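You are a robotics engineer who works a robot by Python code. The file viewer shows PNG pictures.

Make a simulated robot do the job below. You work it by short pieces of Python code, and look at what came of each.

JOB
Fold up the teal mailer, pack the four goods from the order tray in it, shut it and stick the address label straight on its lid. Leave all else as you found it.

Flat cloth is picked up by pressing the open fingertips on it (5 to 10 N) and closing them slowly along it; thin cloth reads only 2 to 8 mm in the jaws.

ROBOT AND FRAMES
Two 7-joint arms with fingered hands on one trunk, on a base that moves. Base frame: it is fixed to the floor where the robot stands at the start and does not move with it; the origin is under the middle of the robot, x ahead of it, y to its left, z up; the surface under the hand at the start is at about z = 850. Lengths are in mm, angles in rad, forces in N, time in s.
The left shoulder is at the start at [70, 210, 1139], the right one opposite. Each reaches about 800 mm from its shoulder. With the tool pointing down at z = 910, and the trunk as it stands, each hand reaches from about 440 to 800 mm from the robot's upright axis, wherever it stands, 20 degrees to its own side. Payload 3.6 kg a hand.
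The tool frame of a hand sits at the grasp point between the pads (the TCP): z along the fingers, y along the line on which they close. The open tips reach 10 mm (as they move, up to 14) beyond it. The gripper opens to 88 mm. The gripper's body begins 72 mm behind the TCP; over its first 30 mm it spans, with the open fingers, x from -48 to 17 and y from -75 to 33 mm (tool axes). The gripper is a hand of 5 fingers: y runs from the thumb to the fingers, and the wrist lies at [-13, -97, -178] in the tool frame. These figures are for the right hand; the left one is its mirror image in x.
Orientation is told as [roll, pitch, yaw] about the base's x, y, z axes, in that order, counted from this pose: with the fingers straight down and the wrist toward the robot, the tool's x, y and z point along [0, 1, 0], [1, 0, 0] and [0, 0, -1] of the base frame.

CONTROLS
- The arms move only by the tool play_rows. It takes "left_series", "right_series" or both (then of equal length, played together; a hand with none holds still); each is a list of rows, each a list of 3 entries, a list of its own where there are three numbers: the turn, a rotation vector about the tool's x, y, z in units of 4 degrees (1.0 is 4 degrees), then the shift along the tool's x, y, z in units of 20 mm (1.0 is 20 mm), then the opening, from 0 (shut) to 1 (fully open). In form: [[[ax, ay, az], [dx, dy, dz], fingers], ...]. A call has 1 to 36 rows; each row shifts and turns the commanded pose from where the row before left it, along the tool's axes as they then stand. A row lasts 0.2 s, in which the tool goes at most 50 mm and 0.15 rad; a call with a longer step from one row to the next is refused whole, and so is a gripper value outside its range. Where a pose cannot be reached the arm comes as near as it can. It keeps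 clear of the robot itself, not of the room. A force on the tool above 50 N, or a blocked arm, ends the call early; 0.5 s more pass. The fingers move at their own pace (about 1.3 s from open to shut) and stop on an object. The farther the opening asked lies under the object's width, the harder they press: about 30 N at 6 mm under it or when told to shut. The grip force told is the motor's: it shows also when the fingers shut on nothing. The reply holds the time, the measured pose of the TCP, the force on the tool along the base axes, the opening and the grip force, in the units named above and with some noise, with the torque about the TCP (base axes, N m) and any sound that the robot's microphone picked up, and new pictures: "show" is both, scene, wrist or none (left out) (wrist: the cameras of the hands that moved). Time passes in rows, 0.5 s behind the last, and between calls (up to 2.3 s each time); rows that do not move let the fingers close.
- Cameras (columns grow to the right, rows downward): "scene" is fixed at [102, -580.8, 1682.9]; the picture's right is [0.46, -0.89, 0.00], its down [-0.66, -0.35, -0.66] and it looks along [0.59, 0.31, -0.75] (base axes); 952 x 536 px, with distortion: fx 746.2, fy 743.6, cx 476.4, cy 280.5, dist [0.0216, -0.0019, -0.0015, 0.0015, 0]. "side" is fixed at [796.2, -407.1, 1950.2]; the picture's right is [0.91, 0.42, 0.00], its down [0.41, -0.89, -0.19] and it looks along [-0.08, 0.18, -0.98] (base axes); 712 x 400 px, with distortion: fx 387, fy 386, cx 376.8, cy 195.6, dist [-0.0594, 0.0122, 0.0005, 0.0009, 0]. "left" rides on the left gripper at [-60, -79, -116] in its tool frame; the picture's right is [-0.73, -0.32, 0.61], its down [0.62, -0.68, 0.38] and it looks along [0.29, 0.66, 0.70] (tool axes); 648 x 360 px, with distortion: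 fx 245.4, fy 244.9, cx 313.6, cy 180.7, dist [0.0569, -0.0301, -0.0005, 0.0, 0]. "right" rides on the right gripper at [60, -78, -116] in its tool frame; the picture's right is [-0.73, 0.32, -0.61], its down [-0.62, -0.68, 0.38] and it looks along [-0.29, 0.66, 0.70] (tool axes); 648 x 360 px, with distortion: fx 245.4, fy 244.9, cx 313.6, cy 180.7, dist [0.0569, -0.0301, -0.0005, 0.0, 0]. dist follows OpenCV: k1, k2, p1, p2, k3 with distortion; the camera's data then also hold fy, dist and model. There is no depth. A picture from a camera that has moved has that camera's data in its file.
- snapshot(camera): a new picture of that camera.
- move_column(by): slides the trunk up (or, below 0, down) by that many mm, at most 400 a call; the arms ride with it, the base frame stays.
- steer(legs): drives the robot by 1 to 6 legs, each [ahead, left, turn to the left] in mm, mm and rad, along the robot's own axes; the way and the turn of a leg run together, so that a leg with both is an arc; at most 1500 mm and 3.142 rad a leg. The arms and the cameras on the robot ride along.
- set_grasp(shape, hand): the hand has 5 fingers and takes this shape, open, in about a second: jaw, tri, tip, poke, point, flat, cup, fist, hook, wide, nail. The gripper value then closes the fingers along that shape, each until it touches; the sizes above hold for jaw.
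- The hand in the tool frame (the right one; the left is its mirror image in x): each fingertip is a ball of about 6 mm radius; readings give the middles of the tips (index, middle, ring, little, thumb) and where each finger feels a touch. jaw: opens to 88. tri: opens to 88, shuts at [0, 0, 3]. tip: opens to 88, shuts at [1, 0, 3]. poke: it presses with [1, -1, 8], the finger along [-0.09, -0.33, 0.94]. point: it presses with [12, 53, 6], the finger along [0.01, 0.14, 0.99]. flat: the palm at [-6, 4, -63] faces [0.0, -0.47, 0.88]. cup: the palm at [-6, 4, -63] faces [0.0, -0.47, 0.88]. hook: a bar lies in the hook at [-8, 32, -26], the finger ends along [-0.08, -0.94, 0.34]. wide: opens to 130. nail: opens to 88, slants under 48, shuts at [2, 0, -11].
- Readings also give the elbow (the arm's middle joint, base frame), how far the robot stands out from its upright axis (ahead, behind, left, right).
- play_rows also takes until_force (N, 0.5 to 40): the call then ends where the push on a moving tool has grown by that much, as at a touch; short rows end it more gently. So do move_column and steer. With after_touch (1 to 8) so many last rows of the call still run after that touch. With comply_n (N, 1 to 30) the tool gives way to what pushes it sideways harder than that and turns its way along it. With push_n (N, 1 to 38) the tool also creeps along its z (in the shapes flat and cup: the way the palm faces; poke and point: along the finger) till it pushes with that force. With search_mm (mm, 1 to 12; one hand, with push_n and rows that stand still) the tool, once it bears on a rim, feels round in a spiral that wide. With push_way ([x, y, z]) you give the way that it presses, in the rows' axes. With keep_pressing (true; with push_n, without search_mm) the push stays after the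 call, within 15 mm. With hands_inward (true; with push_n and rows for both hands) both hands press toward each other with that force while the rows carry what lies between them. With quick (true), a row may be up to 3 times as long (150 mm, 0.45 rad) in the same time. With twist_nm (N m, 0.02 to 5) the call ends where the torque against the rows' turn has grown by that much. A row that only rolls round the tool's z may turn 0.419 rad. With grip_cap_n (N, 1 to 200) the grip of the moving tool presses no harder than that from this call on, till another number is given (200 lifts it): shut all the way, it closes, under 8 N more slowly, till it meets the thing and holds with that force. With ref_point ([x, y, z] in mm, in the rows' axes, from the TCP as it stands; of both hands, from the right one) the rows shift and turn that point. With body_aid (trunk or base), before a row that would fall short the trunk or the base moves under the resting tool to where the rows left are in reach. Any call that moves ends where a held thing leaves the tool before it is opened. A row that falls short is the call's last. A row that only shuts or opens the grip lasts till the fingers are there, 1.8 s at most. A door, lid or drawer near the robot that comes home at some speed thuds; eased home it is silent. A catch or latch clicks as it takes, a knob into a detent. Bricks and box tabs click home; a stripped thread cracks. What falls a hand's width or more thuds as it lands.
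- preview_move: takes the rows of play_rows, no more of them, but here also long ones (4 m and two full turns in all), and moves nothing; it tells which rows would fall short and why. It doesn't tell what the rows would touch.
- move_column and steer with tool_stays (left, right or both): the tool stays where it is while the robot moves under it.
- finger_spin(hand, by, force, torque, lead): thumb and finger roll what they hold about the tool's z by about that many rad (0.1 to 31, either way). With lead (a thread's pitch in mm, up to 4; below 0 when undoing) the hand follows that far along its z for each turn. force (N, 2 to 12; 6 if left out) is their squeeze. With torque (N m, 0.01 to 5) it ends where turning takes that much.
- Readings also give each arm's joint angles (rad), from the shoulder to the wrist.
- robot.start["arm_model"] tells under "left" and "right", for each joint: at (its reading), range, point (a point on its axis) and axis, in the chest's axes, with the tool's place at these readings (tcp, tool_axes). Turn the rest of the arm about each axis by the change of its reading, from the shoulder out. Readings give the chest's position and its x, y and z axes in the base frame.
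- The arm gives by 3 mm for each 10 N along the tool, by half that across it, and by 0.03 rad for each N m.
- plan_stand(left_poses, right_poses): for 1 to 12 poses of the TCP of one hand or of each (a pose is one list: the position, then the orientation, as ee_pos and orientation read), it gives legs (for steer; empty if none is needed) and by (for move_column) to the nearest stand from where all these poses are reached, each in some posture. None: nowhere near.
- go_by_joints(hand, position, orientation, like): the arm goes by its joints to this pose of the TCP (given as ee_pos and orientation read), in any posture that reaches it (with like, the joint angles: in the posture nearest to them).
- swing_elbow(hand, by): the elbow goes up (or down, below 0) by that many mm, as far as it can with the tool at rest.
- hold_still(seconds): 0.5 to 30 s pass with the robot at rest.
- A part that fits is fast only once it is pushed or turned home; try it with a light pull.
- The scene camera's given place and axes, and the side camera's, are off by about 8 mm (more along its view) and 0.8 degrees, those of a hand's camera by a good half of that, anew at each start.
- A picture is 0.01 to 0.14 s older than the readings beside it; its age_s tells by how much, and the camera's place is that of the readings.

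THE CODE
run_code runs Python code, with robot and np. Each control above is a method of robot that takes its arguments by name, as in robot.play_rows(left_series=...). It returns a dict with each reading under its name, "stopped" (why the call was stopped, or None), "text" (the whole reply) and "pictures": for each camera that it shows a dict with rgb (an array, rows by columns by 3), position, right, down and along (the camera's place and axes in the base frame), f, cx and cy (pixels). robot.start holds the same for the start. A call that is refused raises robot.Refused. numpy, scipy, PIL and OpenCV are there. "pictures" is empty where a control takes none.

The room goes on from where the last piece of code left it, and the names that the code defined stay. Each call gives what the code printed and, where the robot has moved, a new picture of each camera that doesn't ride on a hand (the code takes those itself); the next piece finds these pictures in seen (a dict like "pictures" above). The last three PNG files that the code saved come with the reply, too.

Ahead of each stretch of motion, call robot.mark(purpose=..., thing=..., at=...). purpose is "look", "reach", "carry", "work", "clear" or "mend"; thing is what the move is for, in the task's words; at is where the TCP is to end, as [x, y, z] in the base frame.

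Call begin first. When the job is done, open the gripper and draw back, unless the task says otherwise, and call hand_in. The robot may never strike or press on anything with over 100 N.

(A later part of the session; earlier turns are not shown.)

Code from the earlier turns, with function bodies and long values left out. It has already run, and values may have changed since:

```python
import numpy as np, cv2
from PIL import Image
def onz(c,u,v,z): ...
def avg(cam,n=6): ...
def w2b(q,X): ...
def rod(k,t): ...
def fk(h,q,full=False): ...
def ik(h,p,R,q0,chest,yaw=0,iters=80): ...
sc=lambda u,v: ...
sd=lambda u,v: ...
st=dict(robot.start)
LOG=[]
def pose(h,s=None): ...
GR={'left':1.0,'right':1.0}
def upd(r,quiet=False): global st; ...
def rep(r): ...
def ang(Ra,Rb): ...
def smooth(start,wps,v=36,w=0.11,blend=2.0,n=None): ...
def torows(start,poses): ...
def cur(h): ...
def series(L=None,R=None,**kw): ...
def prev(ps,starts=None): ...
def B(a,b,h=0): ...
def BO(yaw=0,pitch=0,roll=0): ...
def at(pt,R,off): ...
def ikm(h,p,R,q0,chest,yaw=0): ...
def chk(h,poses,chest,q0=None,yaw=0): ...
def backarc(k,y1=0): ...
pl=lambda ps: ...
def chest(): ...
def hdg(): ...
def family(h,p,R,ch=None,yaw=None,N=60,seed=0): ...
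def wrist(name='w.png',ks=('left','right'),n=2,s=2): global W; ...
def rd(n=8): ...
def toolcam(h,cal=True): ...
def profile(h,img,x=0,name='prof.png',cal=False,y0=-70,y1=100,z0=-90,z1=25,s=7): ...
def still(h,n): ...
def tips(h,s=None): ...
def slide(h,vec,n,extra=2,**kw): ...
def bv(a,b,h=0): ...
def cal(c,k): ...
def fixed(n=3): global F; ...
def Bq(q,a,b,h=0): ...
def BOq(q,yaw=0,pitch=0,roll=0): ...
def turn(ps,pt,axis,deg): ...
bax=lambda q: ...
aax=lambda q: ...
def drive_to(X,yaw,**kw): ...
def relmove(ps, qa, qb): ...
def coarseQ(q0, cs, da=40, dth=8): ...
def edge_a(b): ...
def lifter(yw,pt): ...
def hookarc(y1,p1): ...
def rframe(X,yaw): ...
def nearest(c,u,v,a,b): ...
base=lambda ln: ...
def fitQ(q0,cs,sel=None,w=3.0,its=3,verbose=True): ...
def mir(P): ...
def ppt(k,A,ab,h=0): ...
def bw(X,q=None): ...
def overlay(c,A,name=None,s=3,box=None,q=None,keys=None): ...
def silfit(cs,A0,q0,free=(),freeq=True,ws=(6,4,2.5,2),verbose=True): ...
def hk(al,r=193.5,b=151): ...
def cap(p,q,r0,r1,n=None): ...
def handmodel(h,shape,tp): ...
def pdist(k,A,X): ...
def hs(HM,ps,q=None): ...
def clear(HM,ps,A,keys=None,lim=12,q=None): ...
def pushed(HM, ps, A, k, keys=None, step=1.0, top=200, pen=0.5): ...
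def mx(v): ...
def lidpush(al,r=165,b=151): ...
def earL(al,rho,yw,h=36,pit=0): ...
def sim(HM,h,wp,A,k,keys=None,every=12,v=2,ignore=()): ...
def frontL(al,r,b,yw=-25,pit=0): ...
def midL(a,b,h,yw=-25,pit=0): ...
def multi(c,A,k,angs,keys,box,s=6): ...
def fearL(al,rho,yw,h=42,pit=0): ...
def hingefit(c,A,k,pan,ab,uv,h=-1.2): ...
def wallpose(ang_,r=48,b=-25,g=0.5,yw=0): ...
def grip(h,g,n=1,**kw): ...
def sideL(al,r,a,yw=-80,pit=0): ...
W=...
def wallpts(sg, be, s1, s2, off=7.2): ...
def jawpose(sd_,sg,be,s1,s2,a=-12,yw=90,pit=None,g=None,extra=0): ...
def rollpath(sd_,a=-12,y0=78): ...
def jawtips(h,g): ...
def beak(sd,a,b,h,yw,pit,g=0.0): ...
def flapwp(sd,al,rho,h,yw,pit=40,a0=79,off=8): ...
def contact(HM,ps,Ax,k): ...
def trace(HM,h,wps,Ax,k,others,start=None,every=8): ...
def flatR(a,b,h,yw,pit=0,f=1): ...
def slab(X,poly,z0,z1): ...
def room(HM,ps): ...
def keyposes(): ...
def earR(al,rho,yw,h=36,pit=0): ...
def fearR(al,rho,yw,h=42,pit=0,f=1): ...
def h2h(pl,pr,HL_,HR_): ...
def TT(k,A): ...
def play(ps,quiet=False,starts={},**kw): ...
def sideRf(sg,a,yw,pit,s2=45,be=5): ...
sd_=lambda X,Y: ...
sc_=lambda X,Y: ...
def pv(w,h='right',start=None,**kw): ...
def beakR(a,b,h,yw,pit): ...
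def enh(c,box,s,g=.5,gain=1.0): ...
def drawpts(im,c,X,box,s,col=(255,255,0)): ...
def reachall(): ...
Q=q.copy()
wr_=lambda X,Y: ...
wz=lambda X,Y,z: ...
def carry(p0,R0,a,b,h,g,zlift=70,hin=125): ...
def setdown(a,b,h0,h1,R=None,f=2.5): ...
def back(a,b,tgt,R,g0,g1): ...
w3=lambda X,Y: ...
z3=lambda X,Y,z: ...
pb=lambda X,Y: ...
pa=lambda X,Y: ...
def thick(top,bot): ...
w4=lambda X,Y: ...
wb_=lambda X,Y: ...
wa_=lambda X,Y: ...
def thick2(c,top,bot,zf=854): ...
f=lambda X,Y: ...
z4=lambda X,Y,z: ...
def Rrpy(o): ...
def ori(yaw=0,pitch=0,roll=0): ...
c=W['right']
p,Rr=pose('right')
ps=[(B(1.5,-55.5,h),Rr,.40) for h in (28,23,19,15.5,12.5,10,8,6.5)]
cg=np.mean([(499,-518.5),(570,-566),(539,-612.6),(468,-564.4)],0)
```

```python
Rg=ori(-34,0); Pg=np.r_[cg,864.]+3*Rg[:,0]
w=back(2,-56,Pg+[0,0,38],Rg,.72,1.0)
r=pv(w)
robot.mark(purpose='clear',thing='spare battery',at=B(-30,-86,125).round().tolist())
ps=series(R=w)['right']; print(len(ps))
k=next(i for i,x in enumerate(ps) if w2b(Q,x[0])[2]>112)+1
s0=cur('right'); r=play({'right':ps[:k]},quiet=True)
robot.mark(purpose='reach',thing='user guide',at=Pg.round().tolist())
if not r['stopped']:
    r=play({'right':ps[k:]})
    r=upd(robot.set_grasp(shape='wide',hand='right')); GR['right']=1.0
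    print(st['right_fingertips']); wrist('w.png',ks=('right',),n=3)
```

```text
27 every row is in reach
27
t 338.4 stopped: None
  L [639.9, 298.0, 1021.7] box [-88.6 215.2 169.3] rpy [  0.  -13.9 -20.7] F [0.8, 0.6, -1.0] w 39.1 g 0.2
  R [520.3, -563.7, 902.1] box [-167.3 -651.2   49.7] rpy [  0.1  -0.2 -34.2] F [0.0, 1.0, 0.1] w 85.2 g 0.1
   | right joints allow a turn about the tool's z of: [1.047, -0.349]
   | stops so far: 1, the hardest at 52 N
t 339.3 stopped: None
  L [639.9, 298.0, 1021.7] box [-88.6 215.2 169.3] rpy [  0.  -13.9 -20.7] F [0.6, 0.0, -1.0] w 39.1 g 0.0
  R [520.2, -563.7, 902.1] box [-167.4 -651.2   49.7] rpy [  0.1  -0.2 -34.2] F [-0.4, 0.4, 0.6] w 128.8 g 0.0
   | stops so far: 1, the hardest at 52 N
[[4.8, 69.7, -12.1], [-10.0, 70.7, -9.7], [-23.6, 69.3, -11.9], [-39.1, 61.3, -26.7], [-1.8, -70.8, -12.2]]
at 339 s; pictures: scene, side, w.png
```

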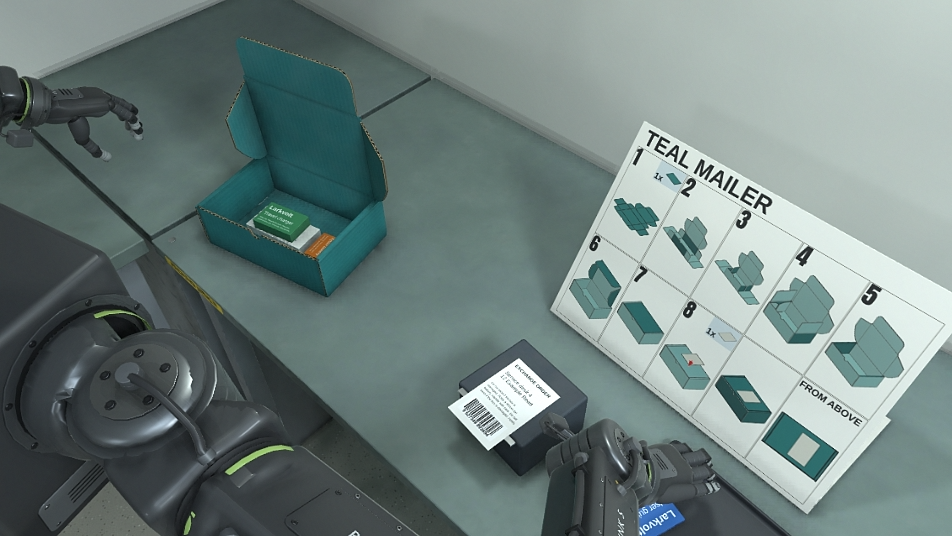

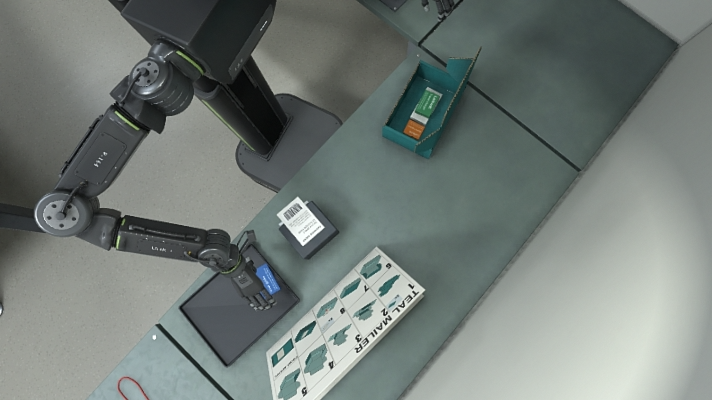

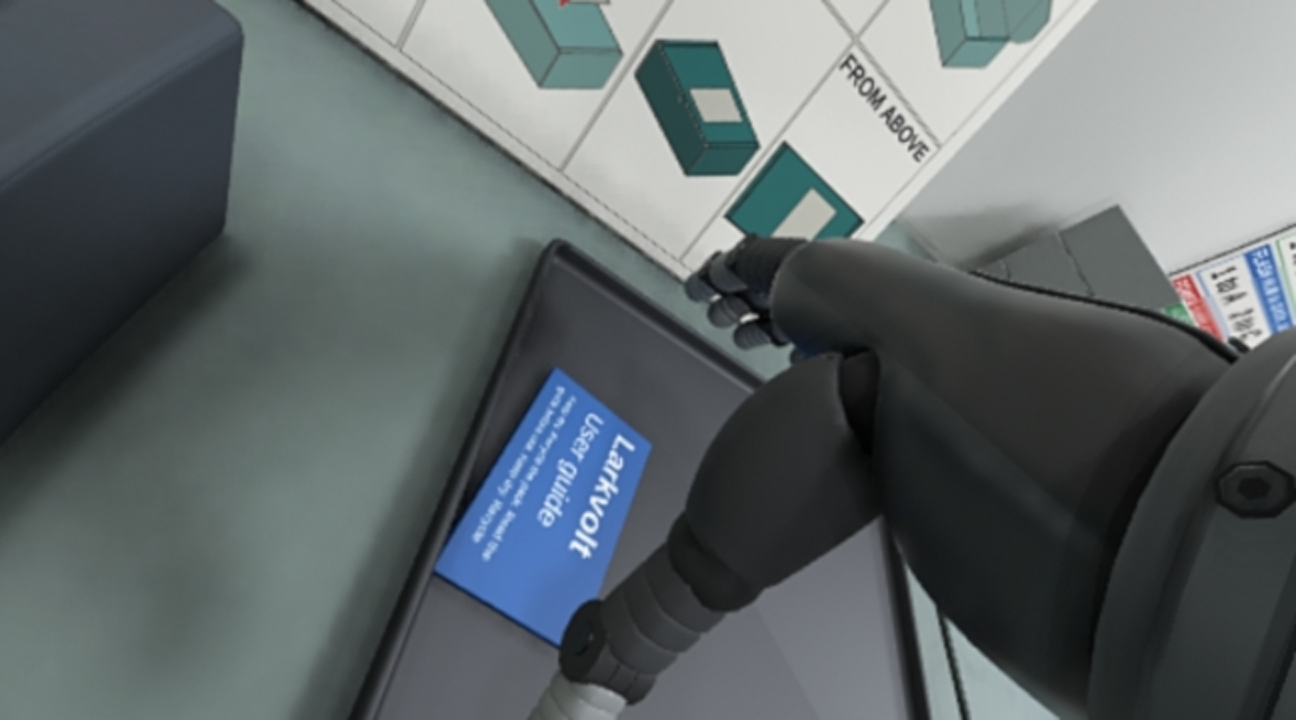

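```python
c=W['right']; Wg=c
for z in (856,857,859):
    X=np.array([onz(c,*((np.array(uv)+.5)/2-.5),z) for uv in [(435,571),(558,368),(652,445)]])
    print(z,X.round(1).tolist(), np.linalg.norm(X[1]-X[0]).round(1), np.linalg.norm(X[2]-X[1]).round(1), np.degrees(np.arctan2(*(X[1]-X[0])[1::-1])).round(1),np.degrees(np.arctan2(*(X[1]-X[2])[1::-1])).round(1), ((X[0]+X[2])/2).round(1))
Image.fromarray(enh(c,(195,170,345,340),7,.7)).save('a.png')
```

```text
856 [[496.1, -524.4, 856.0], [568.9, -573.5, 856.0], [537.3, -619.1, 856.0]] 87.8 55.5 -34.0 55.2 [ 516.7 -571.7  856. ]
857 [[496.1, -524.0, 857.0], [568.4, -572.9, 857.0], [537.0, -618.1, 857.0]] 87.3 55.1 -34.0 55.2 [ 516.5 -571.1  857. ]
859 [[496.0, -523.4, 859.0], [567.4, -571.6, 859.0], [536.4, -616.3, 859.0]] 86.2 54.4 -34.0 55.2 [ 516.2 -569.8  859. ]
at 339 s; pictures: a.png
```

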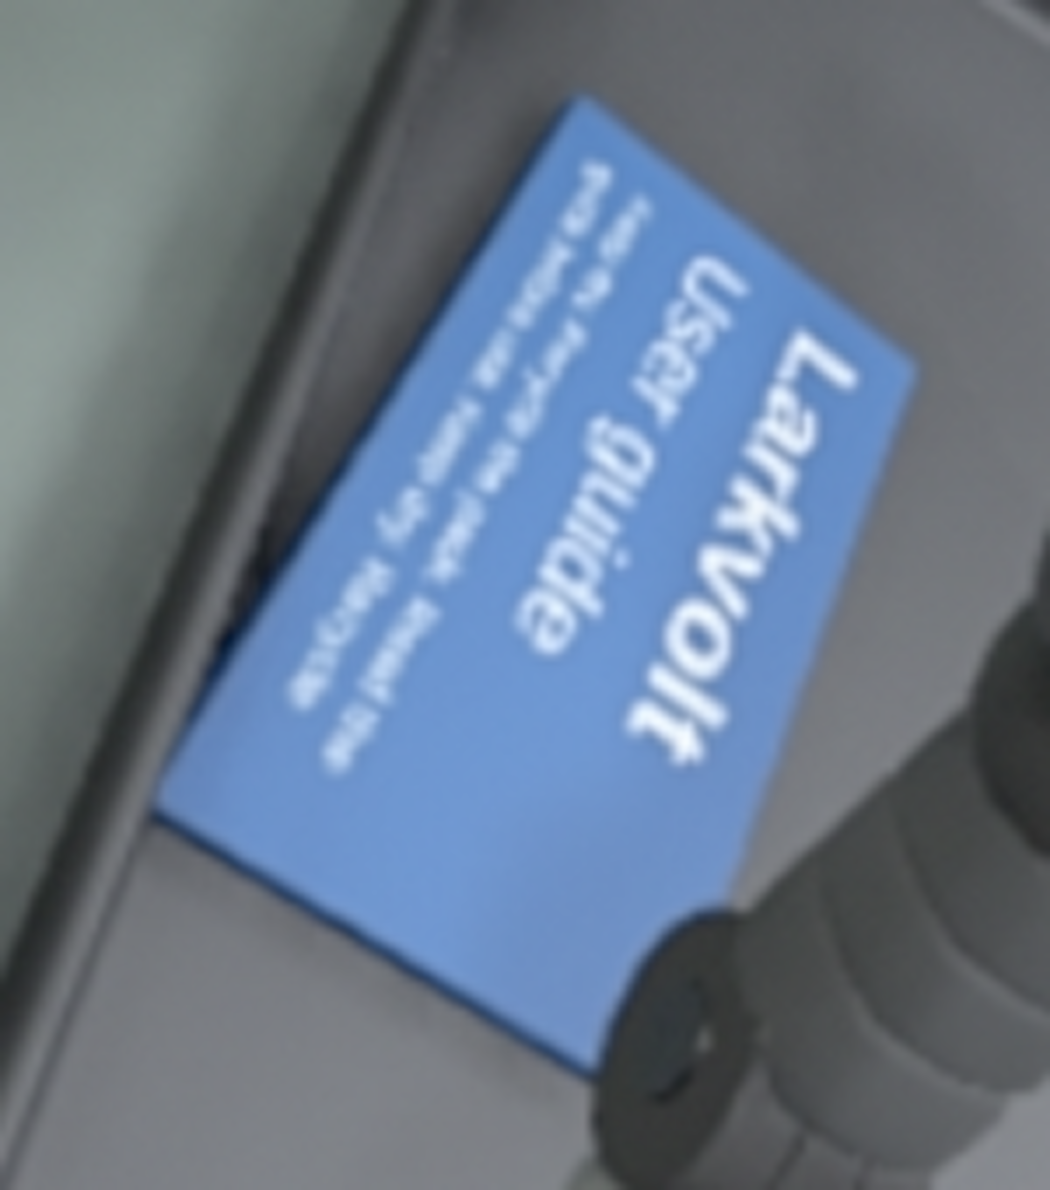

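```python
Pg=np.r_[517.8,-568.2,864.]+2*Rg[:,0]
robot.mark(purpose='reach',thing='user guide',at=Pg.round().tolist())
ps=series(R=[(Pg+[0,0,9],Rg,.79,9)],blend=1.0); r=play(ps,quiet=True)
print(st['right_grip_width'],st['right_fingertips']); print(np.round(tips('right'),1)); wrist('w.png',ks=('right',))
```

```text
104.5 [[5.4, 57.0, -1.0], [-9.2, 56.8, -1.0], [-23.1, 57.4, -3.7], [-36.3, 54.4, -21.0], [0.0, -57.7, -3.3]]
[[-116.3 -679.7   21.8]
 [-124.  -692.1   21.8]
 [-130.6 -704.3   24.5]
 [-140.  -714.1   41.7]
 [-217.4 -625.2   23.9]]
at 341 s; pictures: scene, side, w.png
```

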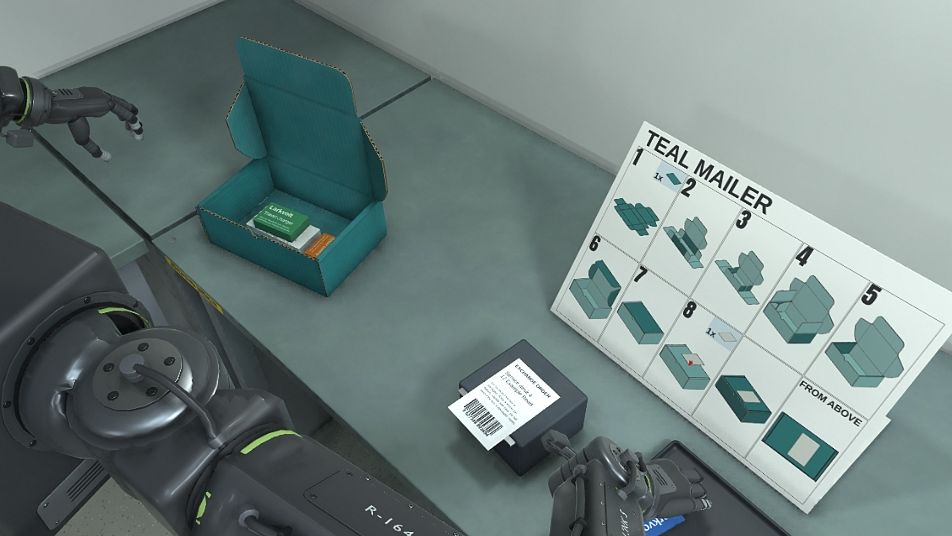

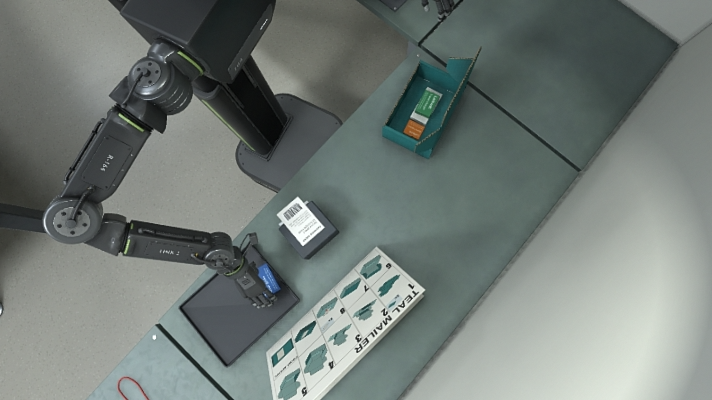

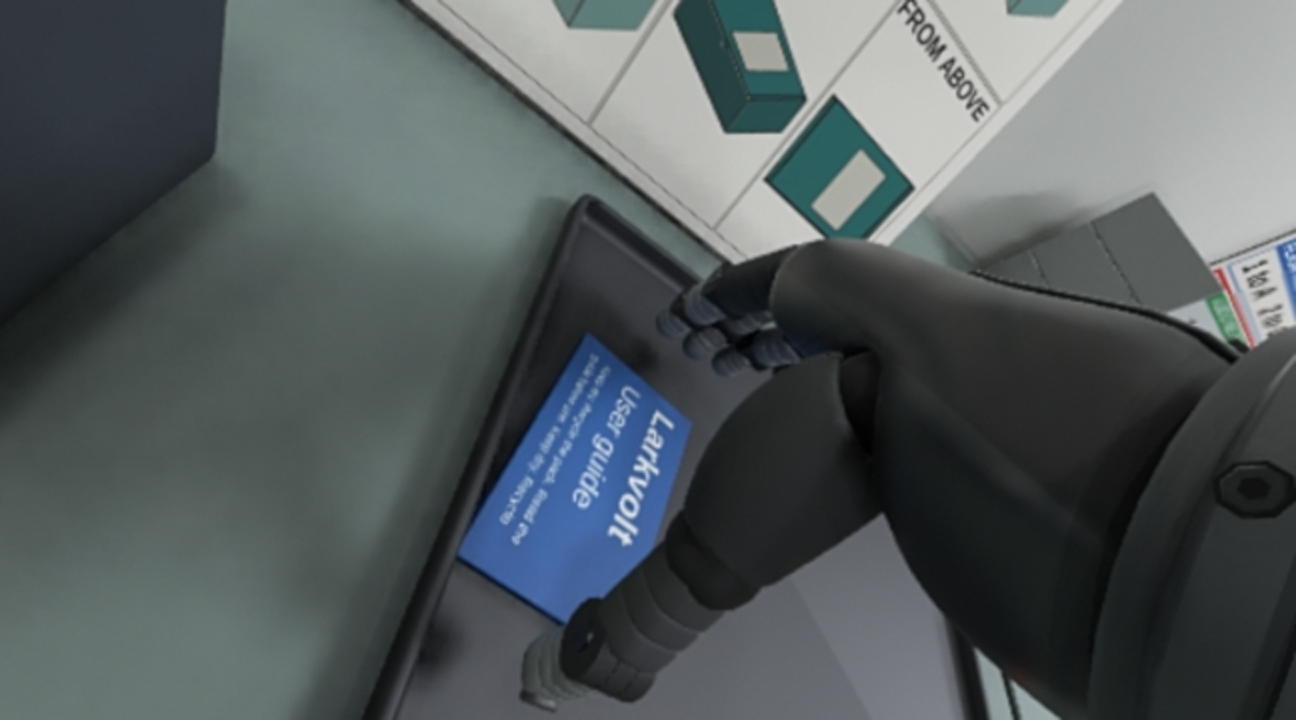

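```python
Rg=ori(-34,1.2)
ps=[(np.r_[Pg[:2],z],Rg,.73) for z in (870,867,864.5,862.5,861,859.5,858)]
r=play({'right':ps},until_force=3)
print(st['right_fingertips']); print(np.round(tips('right'),1)[:,2]+852.4)
```

```text
t 343.2 stopped: stopped in row 7 (right hand): the force on the tool changed by as much as was asked; the commanded pose now lies on the row's line, as far along as the tool got
  L [639.6, 298.5, 1021.6] box [-88.9 215.7 169.2] rpy [  0.  -13.9 -20.7] F [0.4, 1.2, 0.0] w 39.1 g 0.1
  R [519.1, -567.4, 860.5] box [-168.3 -655.     8.1] rpy [  0.   -1.4 -34.1] F [-0.3, 0.5, 3.7] w 95.4 g 0.0
   | right_touch: [-, [-8.3, 56.4, 7.6], -, -, [0.2, -53.9, 4.4]]
   | right joints allow a turn about the tool's z of: [2.094, -0.524]
   | stops so far: 1, the hardest at 52 N
   | stopped in row 7 (right hand): the force on the tool changed by as much as was asked; the commanded pose now lies on the row's line, as far along as the tool got
[[5.7, 53.4, 0.5], [-9.2, 53.9, 2.1], [-22.0, 53.5, -1.1], [-36.7, 52.6, -18.4], [-0.3, -54.0, -1.5]]
[861.3 859.7 862.9 880.2 860.6]
at 343 s; pictures: scene, side
```

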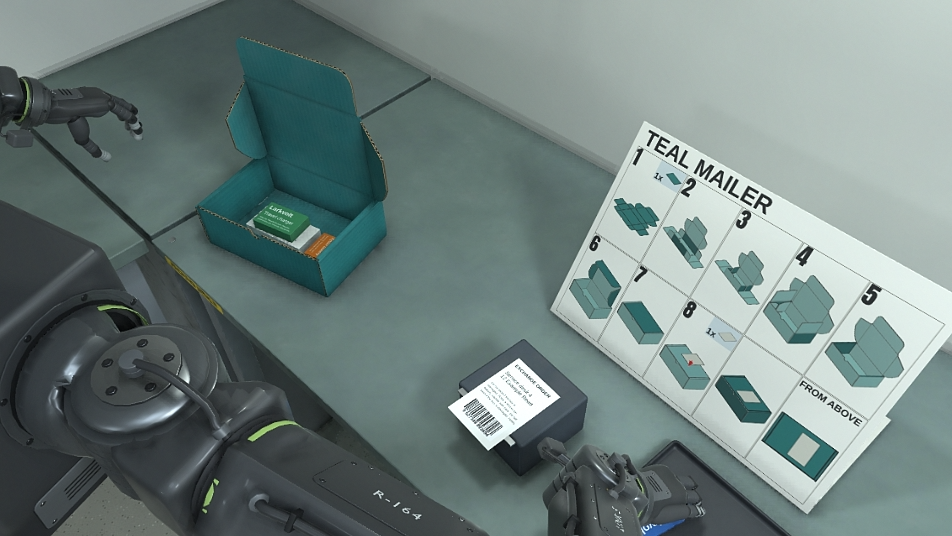

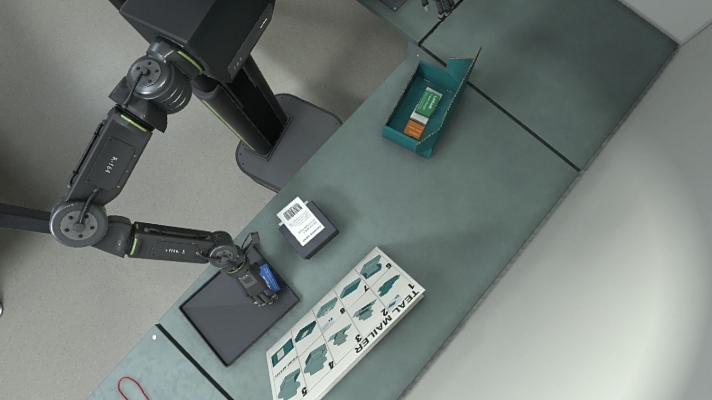

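```python
p,Rr=pose('right')
r=play({'right':[(p,Rr,g_) for g_ in (.69,.65,.61,.57,.55,.55)]},push_n=3,grip_cap_n=10)
print(st['right_fingertips']); print(np.round(tips('right'),1)[:,2]+852.4); wrist('w.png',ks=('right',))
```

```text
t 345.1 stopped: None
  L [639.8, 298.4, 1021.7] box [-88.7 215.6 169.3] rpy [  0.  -13.9 -20.7] F [0.0, 0.2, -0.2] w 39.1 g 0.1
  R [519.9, -567.4, 863.7] box [-167.5 -654.9   11.3] rpy [ -0.1  -1.2 -34. ] F [0.5, 0.1, 4.0] w 83.0 g 5.1
   | left_mean force: [-0.03, -0.13, -0.15]
   | right_mean force: [-0.27, 0.38, 4.9]
   | right_touch: [[4.8, 41.9, 5.4], [-8.7, 41.9, 5.3], [-24.1, 41.1, 5.7], -, [-0.1, -43.1, 4.8]]
   | right joints allow a turn about the tool's z of: [2.094, -0.524]
   | stops so far: 1, the hardest at 52 N
[[5.2, 46.1, 3.3], [-8.9, 46.5, 3.1], [-23.1, 41.9, -0.4], [-36.3, 41.4, -11.8], [-0.4, -46.8, 2.5]]
[861.4 861.6 865.  876.4 860.2]
at 345 s; pictures: scene, side, w.png
```

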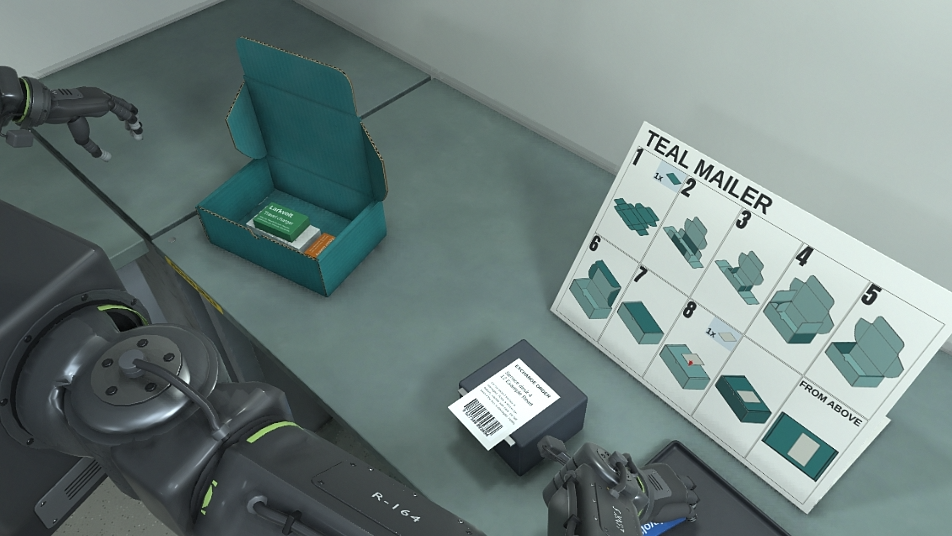

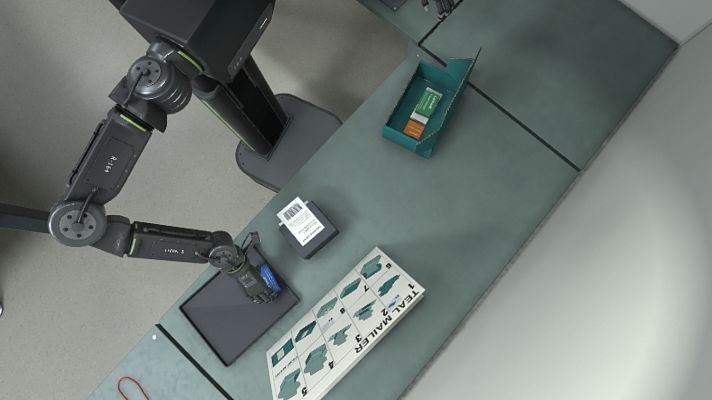

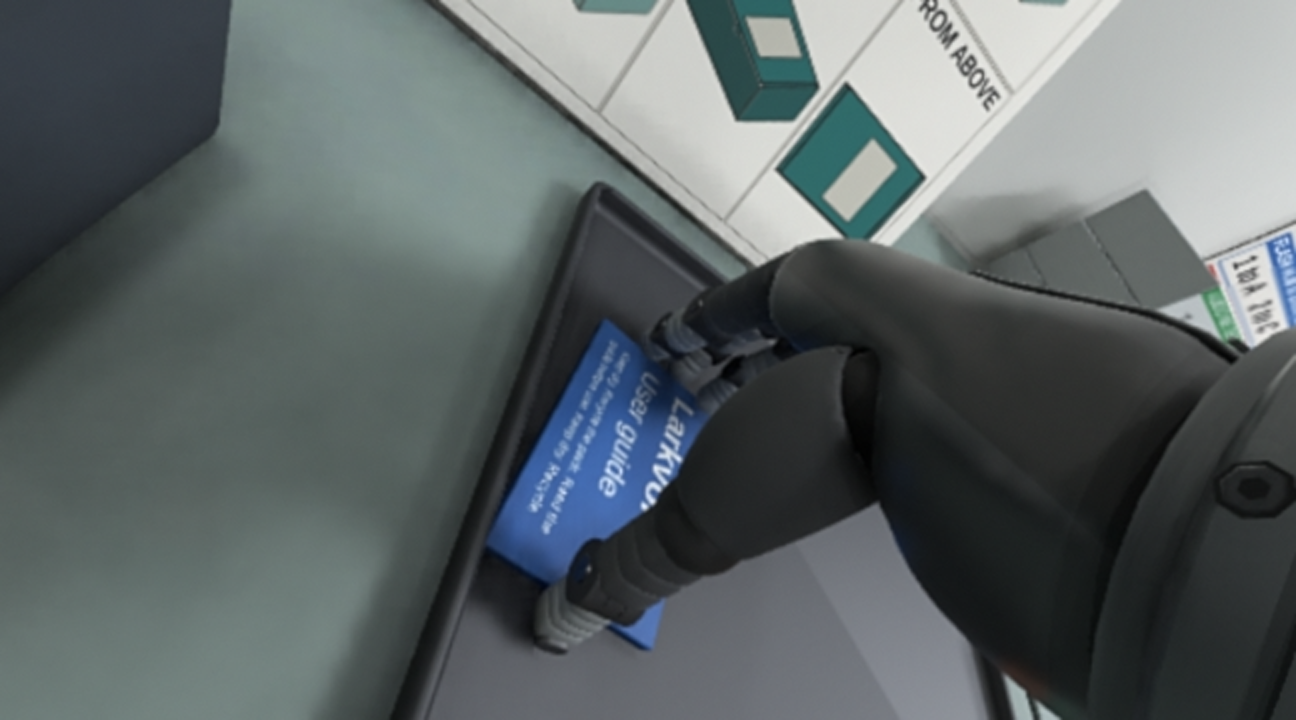

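```python
robot.mark(purpose='carry',thing='user guide',at=B(0,-57,20).round().tolist())
p,Rr=pose('right')
r=play({'right':[(p+[0,0,dz],Rr,.55) for dz in (0.5,2.5,5,9,14,18)]})
print(st['right_fingertips']); wrist('w.png',ks=('right',))
```

```text
t 346.8 stopped: stopped in row 6 (right hand): the held thing left the tool; the commanded pose is now the measured one
  L [640.2, 298.0, 1021.7] box [-88.3 215.2 169.3] rpy [  0.  -13.9 -20.7] F [0.2, -0.2, -0.1] w 39.1 g 0.1
  R [518.8, -566.2, 873.2] box [-168.7 -653.8   20.8] rpy [  0.   -1.2 -34.1] F [0.5, 0.9, -0.1] w 72.8 g 0.1
   | right joints allow a turn about the tool's z of: [2.094, -0.524]
   | stops so far: 1, the hardest at 52 N
   | stopped in row 6 (right hand): the held thing left the tool; the commanded pose is now the measured one
[[5.0, 40.0, 4.8], [-9.5, 42.1, 3.1], [-22.9, 41.7, 0.8], [-36.4, 43.0, -13.8], [-0.2, -42.5, 2.6]]
at 347 s; pictures: scene, side, w.png
```

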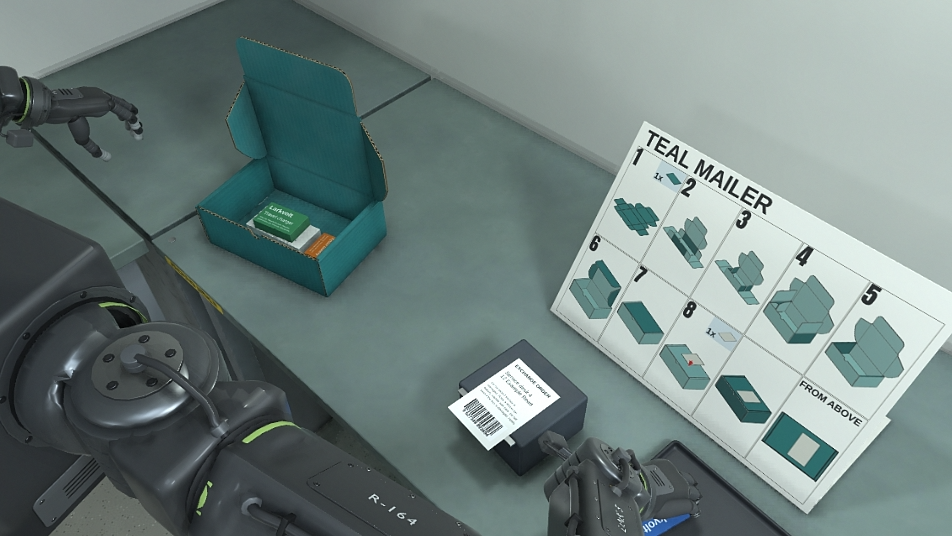

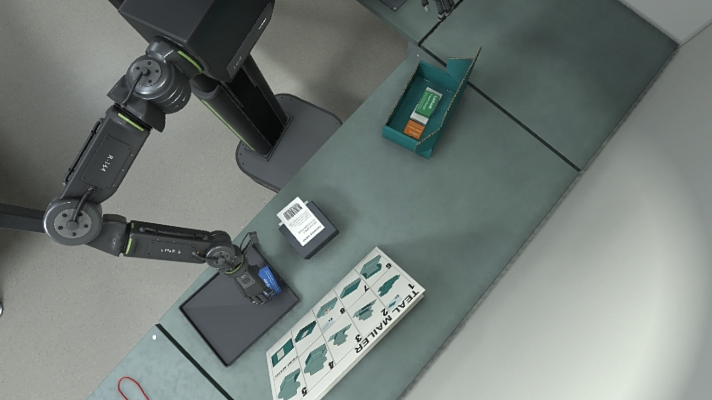

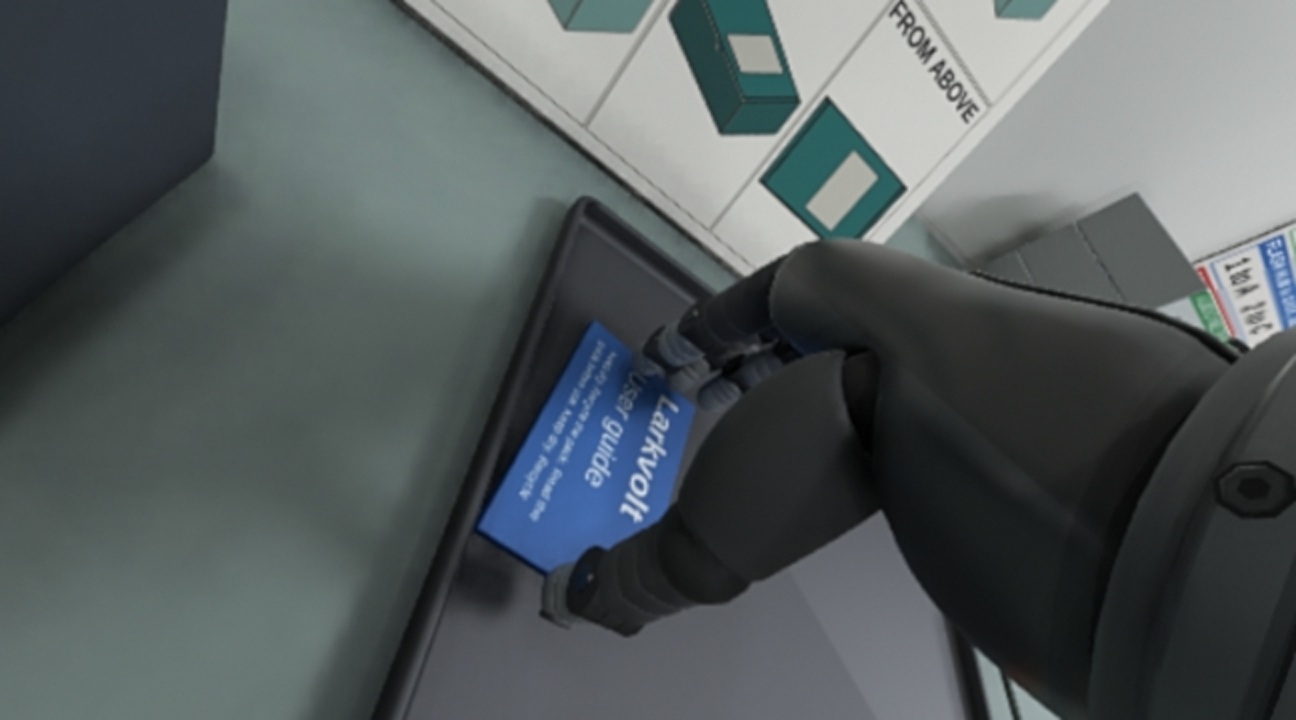

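```python
c=avg('right',4); Wg=c; F=fixed(3)
Image.fromarray(enh(c,(215,140,375,330),6,.6)).save('a.png')
Image.fromarray(enh(F['scene'],(560,420,780,536),5,.7)).save('b.png')
for e in LOG:
    for h in ('left','right'):
        if e.get(h+'_shape')=='nail': print(h,e['time_s'],e[h+'_grip_width'],e[h+'_fingertips'][0],e[h+'_fingertips'][4])
```

```text
left 0.9 87.8 [-0.4, 49.6, 1.7] [0.5, -49.7, 1.5]
left 3.3 87.8 [-0.4, 49.6, 1.7] [0.5, -49.7, 1.5]
left 6.1 87.8 [-0.4, 49.6, 1.7] [0.5, -49.7, 1.5]
left 9.6 35.3 [-1.1, 23.0, -11.1] [-1.0, -24.5, -12.7]
left 11.0 35.3 [-1.1, 23.0, -11.1] [-1.0, -24.5, -12.7]
left 12.6 35.3 [-1.1, 23.0, -11.1] [-1.0, -24.5, -12.7]
left 14.5 35.3 [-1.1, 23.0, -11.1] [-1.0, -24.5, -12.7]
left 16.5 35.2 [-1.1, 23.0, -11.1] [0.5, -24.0, -12.1]
left 18.4 35.3 [-1.2, 23.7, -11.5] [-0.7, -24.4, -12.4]
left 20.7 38.9 [-0.2, 27.4, -10.4] [-0.7, -24.4, -12.4]
left 23.5 35.6 [-1.2, 24.5, -10.4] [-0.7, -24.4, -12.4]
left 25.1 13.2 [-3.3, 9.5, -11.9] [-3.5, -10.6, -13.0]
left 26.6 13.9 [-1.9, 12.7, -9.8] [-2.2, -14.1, -12.2]
left 27.9 13.9 [-1.9, 12.7, -9.8] [-2.2, -14.1, -12.2]
left 29.8 13.9 [-1.9, 12.7, -9.8] [-2.2, -14.1, -12.2]
left 33.0 17.6 [-2.6, 15.6, -8.7] [-2.2, -14.1, -12.2]
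left 35.5 16.0 [-2.7, 13.7, -10.1] [-2.2, -14.1, -12.2]
left 38.9 15.2 [-2.8, 13.3, -9.7] [-2.2, -14.1, -12.2]
left 41.0 15.2 [-2.8, 13.3, -9.7] [-2.2, -14.1, -12.2]
left 43.3 15.2 [-2.8, 13.3, -9.7] [-2.2, -14.1, -12.2]
right 76.7 78.2 [1.1, 49.7, 1.9] [9.3, -43.8, 3.2]
right 79.0 88.0 [0.3, 48.3, 1.8] [-0.7, -50.2, 1.0]
right 81.8 37.4 [1.4, 23.0, -11.2] [0.4, -25.0, -10.7]
right 85.0 37.9 [1.4, 23.0, -11.2] [0.6, -25.3, -12.3]
right 86.8 38.0 [1.4, 23.0, -11.2] [3.4, -26.5, -10.3]
right 89.3 37.9 [1.4, 23.0, -11.2] [0.1, -25.1, -12.5]
right 92.3 38.0 [1.4, 23.0, -11.2] [0.1, -25.1, -12.5]
right 93.5 38.6 [1.1, 23.7, -12.7] [0.1, -25.1, -12.5]
right 99.3 37.8 [1.5, 25.4, -11.4] [1.1, -23.6, -12.0]
right 101.4 37.8 [1.5, 25.4, -11.4] [1.1, -23.6, -12.0]
right 103.5 37.8 [1.5, 25.4, -11.4] [1.1, -23.6, -12.0]
right 106.8 37.1 [0.6, 24.9, -10.5] [1.1, -23.6, -12.0]
right 107.7 37.9 [1.4, 25.4, -11.4] [1.1, -23.6, -12.0]
right 111.5 28.4 [2.0, 18.4, -11.9] [0.9, -17.1, -13.1]
right 113.1 39.9 [0.9, 24.8, -10.4] [3.3, -26.3, -12.1]
right 118.0 38.6 [0.7, 25.0, -10.4] [1.4, -25.6, -11.8]
right 120.2 38.7 [0.7, 25.0, -10.4] [1.4, -25.6, -11.8]
right 124.3 38.2 [0.9, 25.4, -10.1] [1.4, -25.6, -11.8]
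right 125.9 38.1 [0.4, 24.6, -11.5] [1.4, -25.6, -11.8]
right 127.6 39.4 [0.4, 24.6, -11.5] [0.2, -26.0, -12.1]
right 129.4 39.5 [0.4, 24.6, -11.5] [0.2, -26.0, -12.1]
right 133.0 39.5 [0.4, 24.6, -11.5] [0.2, -26.0, -12.1]
right 134.4 38.2 [0.4, 24.6, -11.5] [1.6, -25.6, -12.2]
right 139.3 38.5 [0.4, 24.6, -11.5] [3.5, -25.7, -11.8]
right 145.1 38.3 [0.4, 24.6, -11.5] [2.4, -25.3, -11.5]
right 147.3 37.6 [0.4, 24.6, -11.5] [2.1, -25.7, -11.4]
right 150.5 38.8 [1.4, 23.6, -10.7] [1.5, -24.5, -11.2]
at 347 s; pictures: a.png, b.png
```

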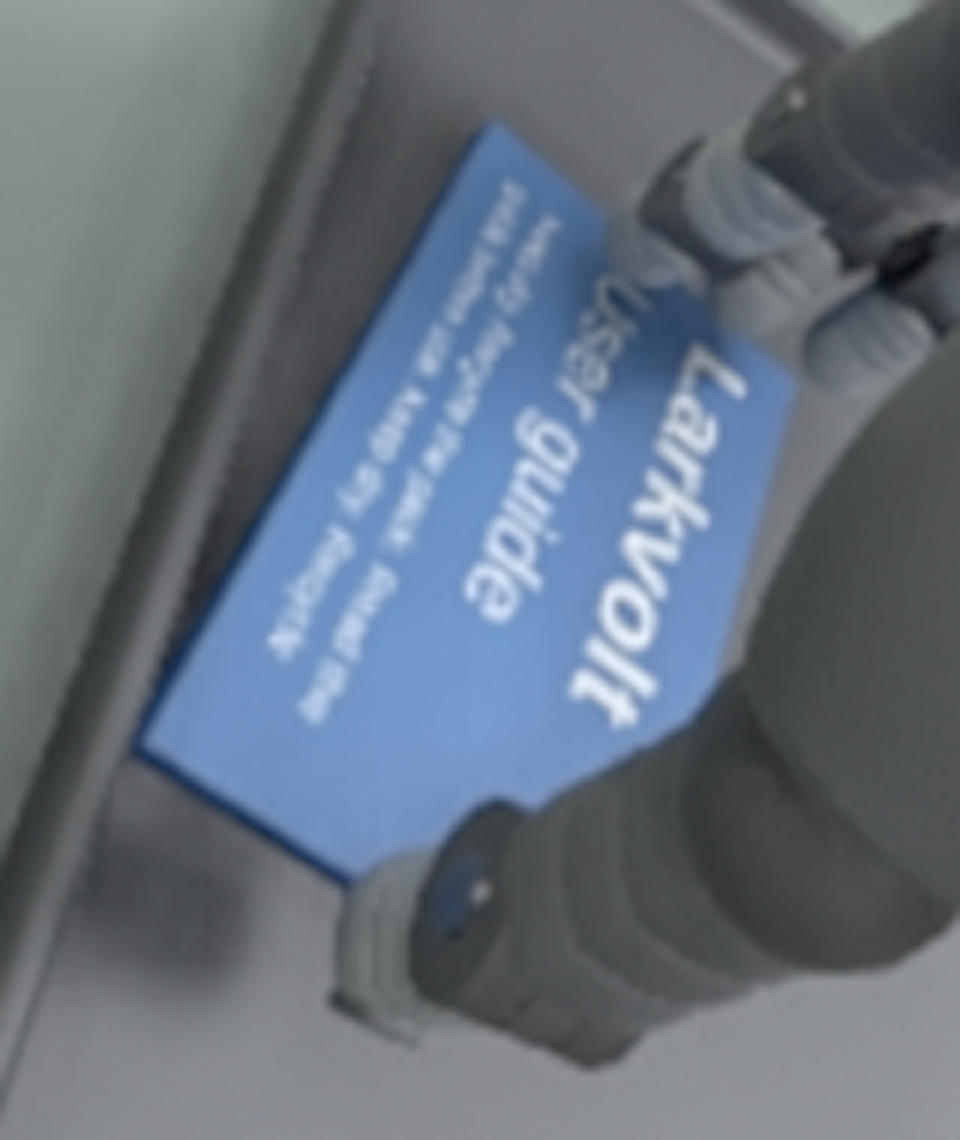

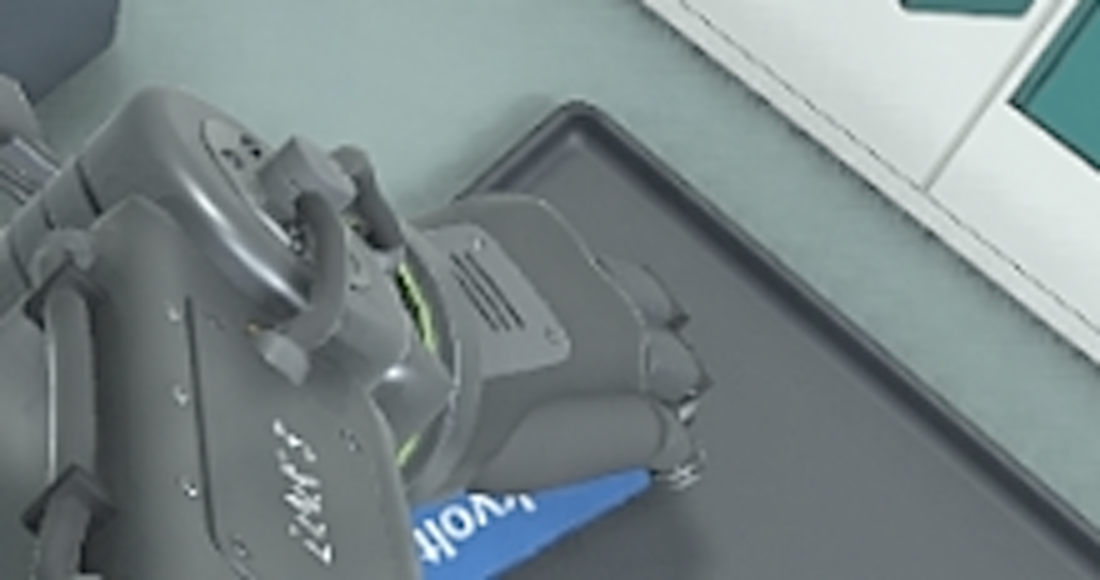

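```python
z=858.5
X=np.array([onz(c,*((np.array(uv)+.5)/6-.5+[215,140]),z) for uv in [(145,745),(497,120),(797,375)]])
print(X.round(1).tolist(), np.linalg.norm(X[1]-X[0]).round(1), np.linalg.norm(X[2]-X[1]).round(1), np.degrees(np.arctan2(*(X[1]-X[0])[1::-1])).round(1),np.degrees(np.arctan2(*(X[1]-X[2])[1::-1])).round(1), ((X[0]+X[2])/2).round(1))
p,Rr=pose('right'); print('in tool',((X-p)@Rr).round(1))
# calibration of hand camera against own fingertips
box=(215,140,375,330); im=enh(c,box,6,.6); drawpts(im,c,[p+Rr@np.array(t) for t in st['right_fingertips']],box,6,(255,0,255)); Image.fromarray(im).save('a.png')
s=F['scene']; print(onz(s,560+655/5,420+472/5,z))
```

```text
[[502.1, -528.8, 858.5], [574.7, -576.9, 858.5], [544.5, -623.0, 858.5]] 87.1 55.1 -33.6 56.7 [ 523.3 -575.9  858.5]
in tool [[ 21.6 -35.1  14. ]
 [ 22.5  52.   15.8]
 [-32.6  52.8  15.8]]
[ 546.68  -614.534  858.5  ]
at 347 s; pictures: a.png
```

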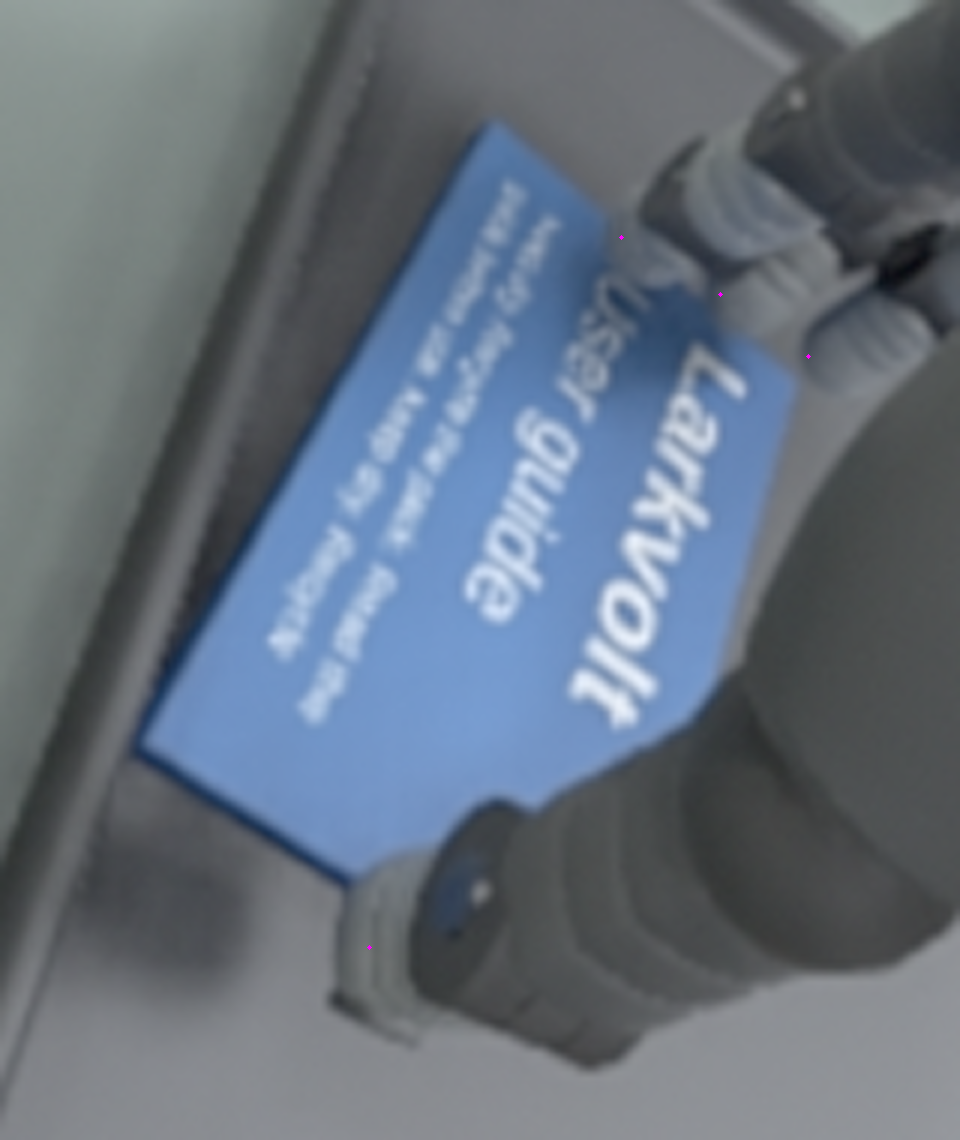

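```python
p,Rr=pose('right'); Rg=ori(-33.7,0.4)
Pg=p+Rr@np.array([-12,8.6,0]); Pg[2]=862
robot.mark(purpose='mend',thing='user guide',at=Pg.round().tolist())
ps=[(np.r_[(p+(Pg-p)*s)[:2],z],Rg,g_) for s,z,g_ in ((.3,873,.66),(.7,872,.72),(1,870.5,.72),(1,868,.72),(1,865.5,.72),(1,863.5,.72),(1,862,.72),(1,860.5,.72),(1,859,.72),(1,857.5,.72))]
r=play({'right':ps},until_force=3)
print(st['right_fingertips']); print(np.round(tips('right'),1)[:,2]+852.4); wrist('w.png',ks=('right',))
```

```text
t 349.5 stopped: stopped in row 10 (right hand): the force on the tool changed by as much as was asked; the commanded pose now lies on the row's line, as far along as the tool got
  L [640.1, 297.9, 1021.7] box [-88.4 215.1 169.3] rpy [  0.  -13.9 -20.7] F [-0.2, 0.1, -0.6] w 39.1 g 0.1
  R [519.9, -581.3, 861.0] box [-166.9 -668.8    8.6] rpy [ -0.2  -0.6 -33.7] F [0.1, -0.5, -0.7] w 92.3 g 0.0
   | right joints allow a turn about the tool's z of: [2.443, -0.349]
   | stops so far: 1, the hardest at 52 N
   | stopped in row 10 (right hand): the force on the tool changed by as much as was asked; the commanded pose now lies on the row's line, as far along as the tool got
[[4.8, 48.9, 3.0], [-8.9, 52.6, 1.7], [-23.2, 53.4, -2.9], [-36.2, 51.6, -18.3], [-0.4, -53.1, -0.4]]
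[858.5 859.9 864.5 879.9 860.9]
at 350 s; pictures: scene, side, w.png
```

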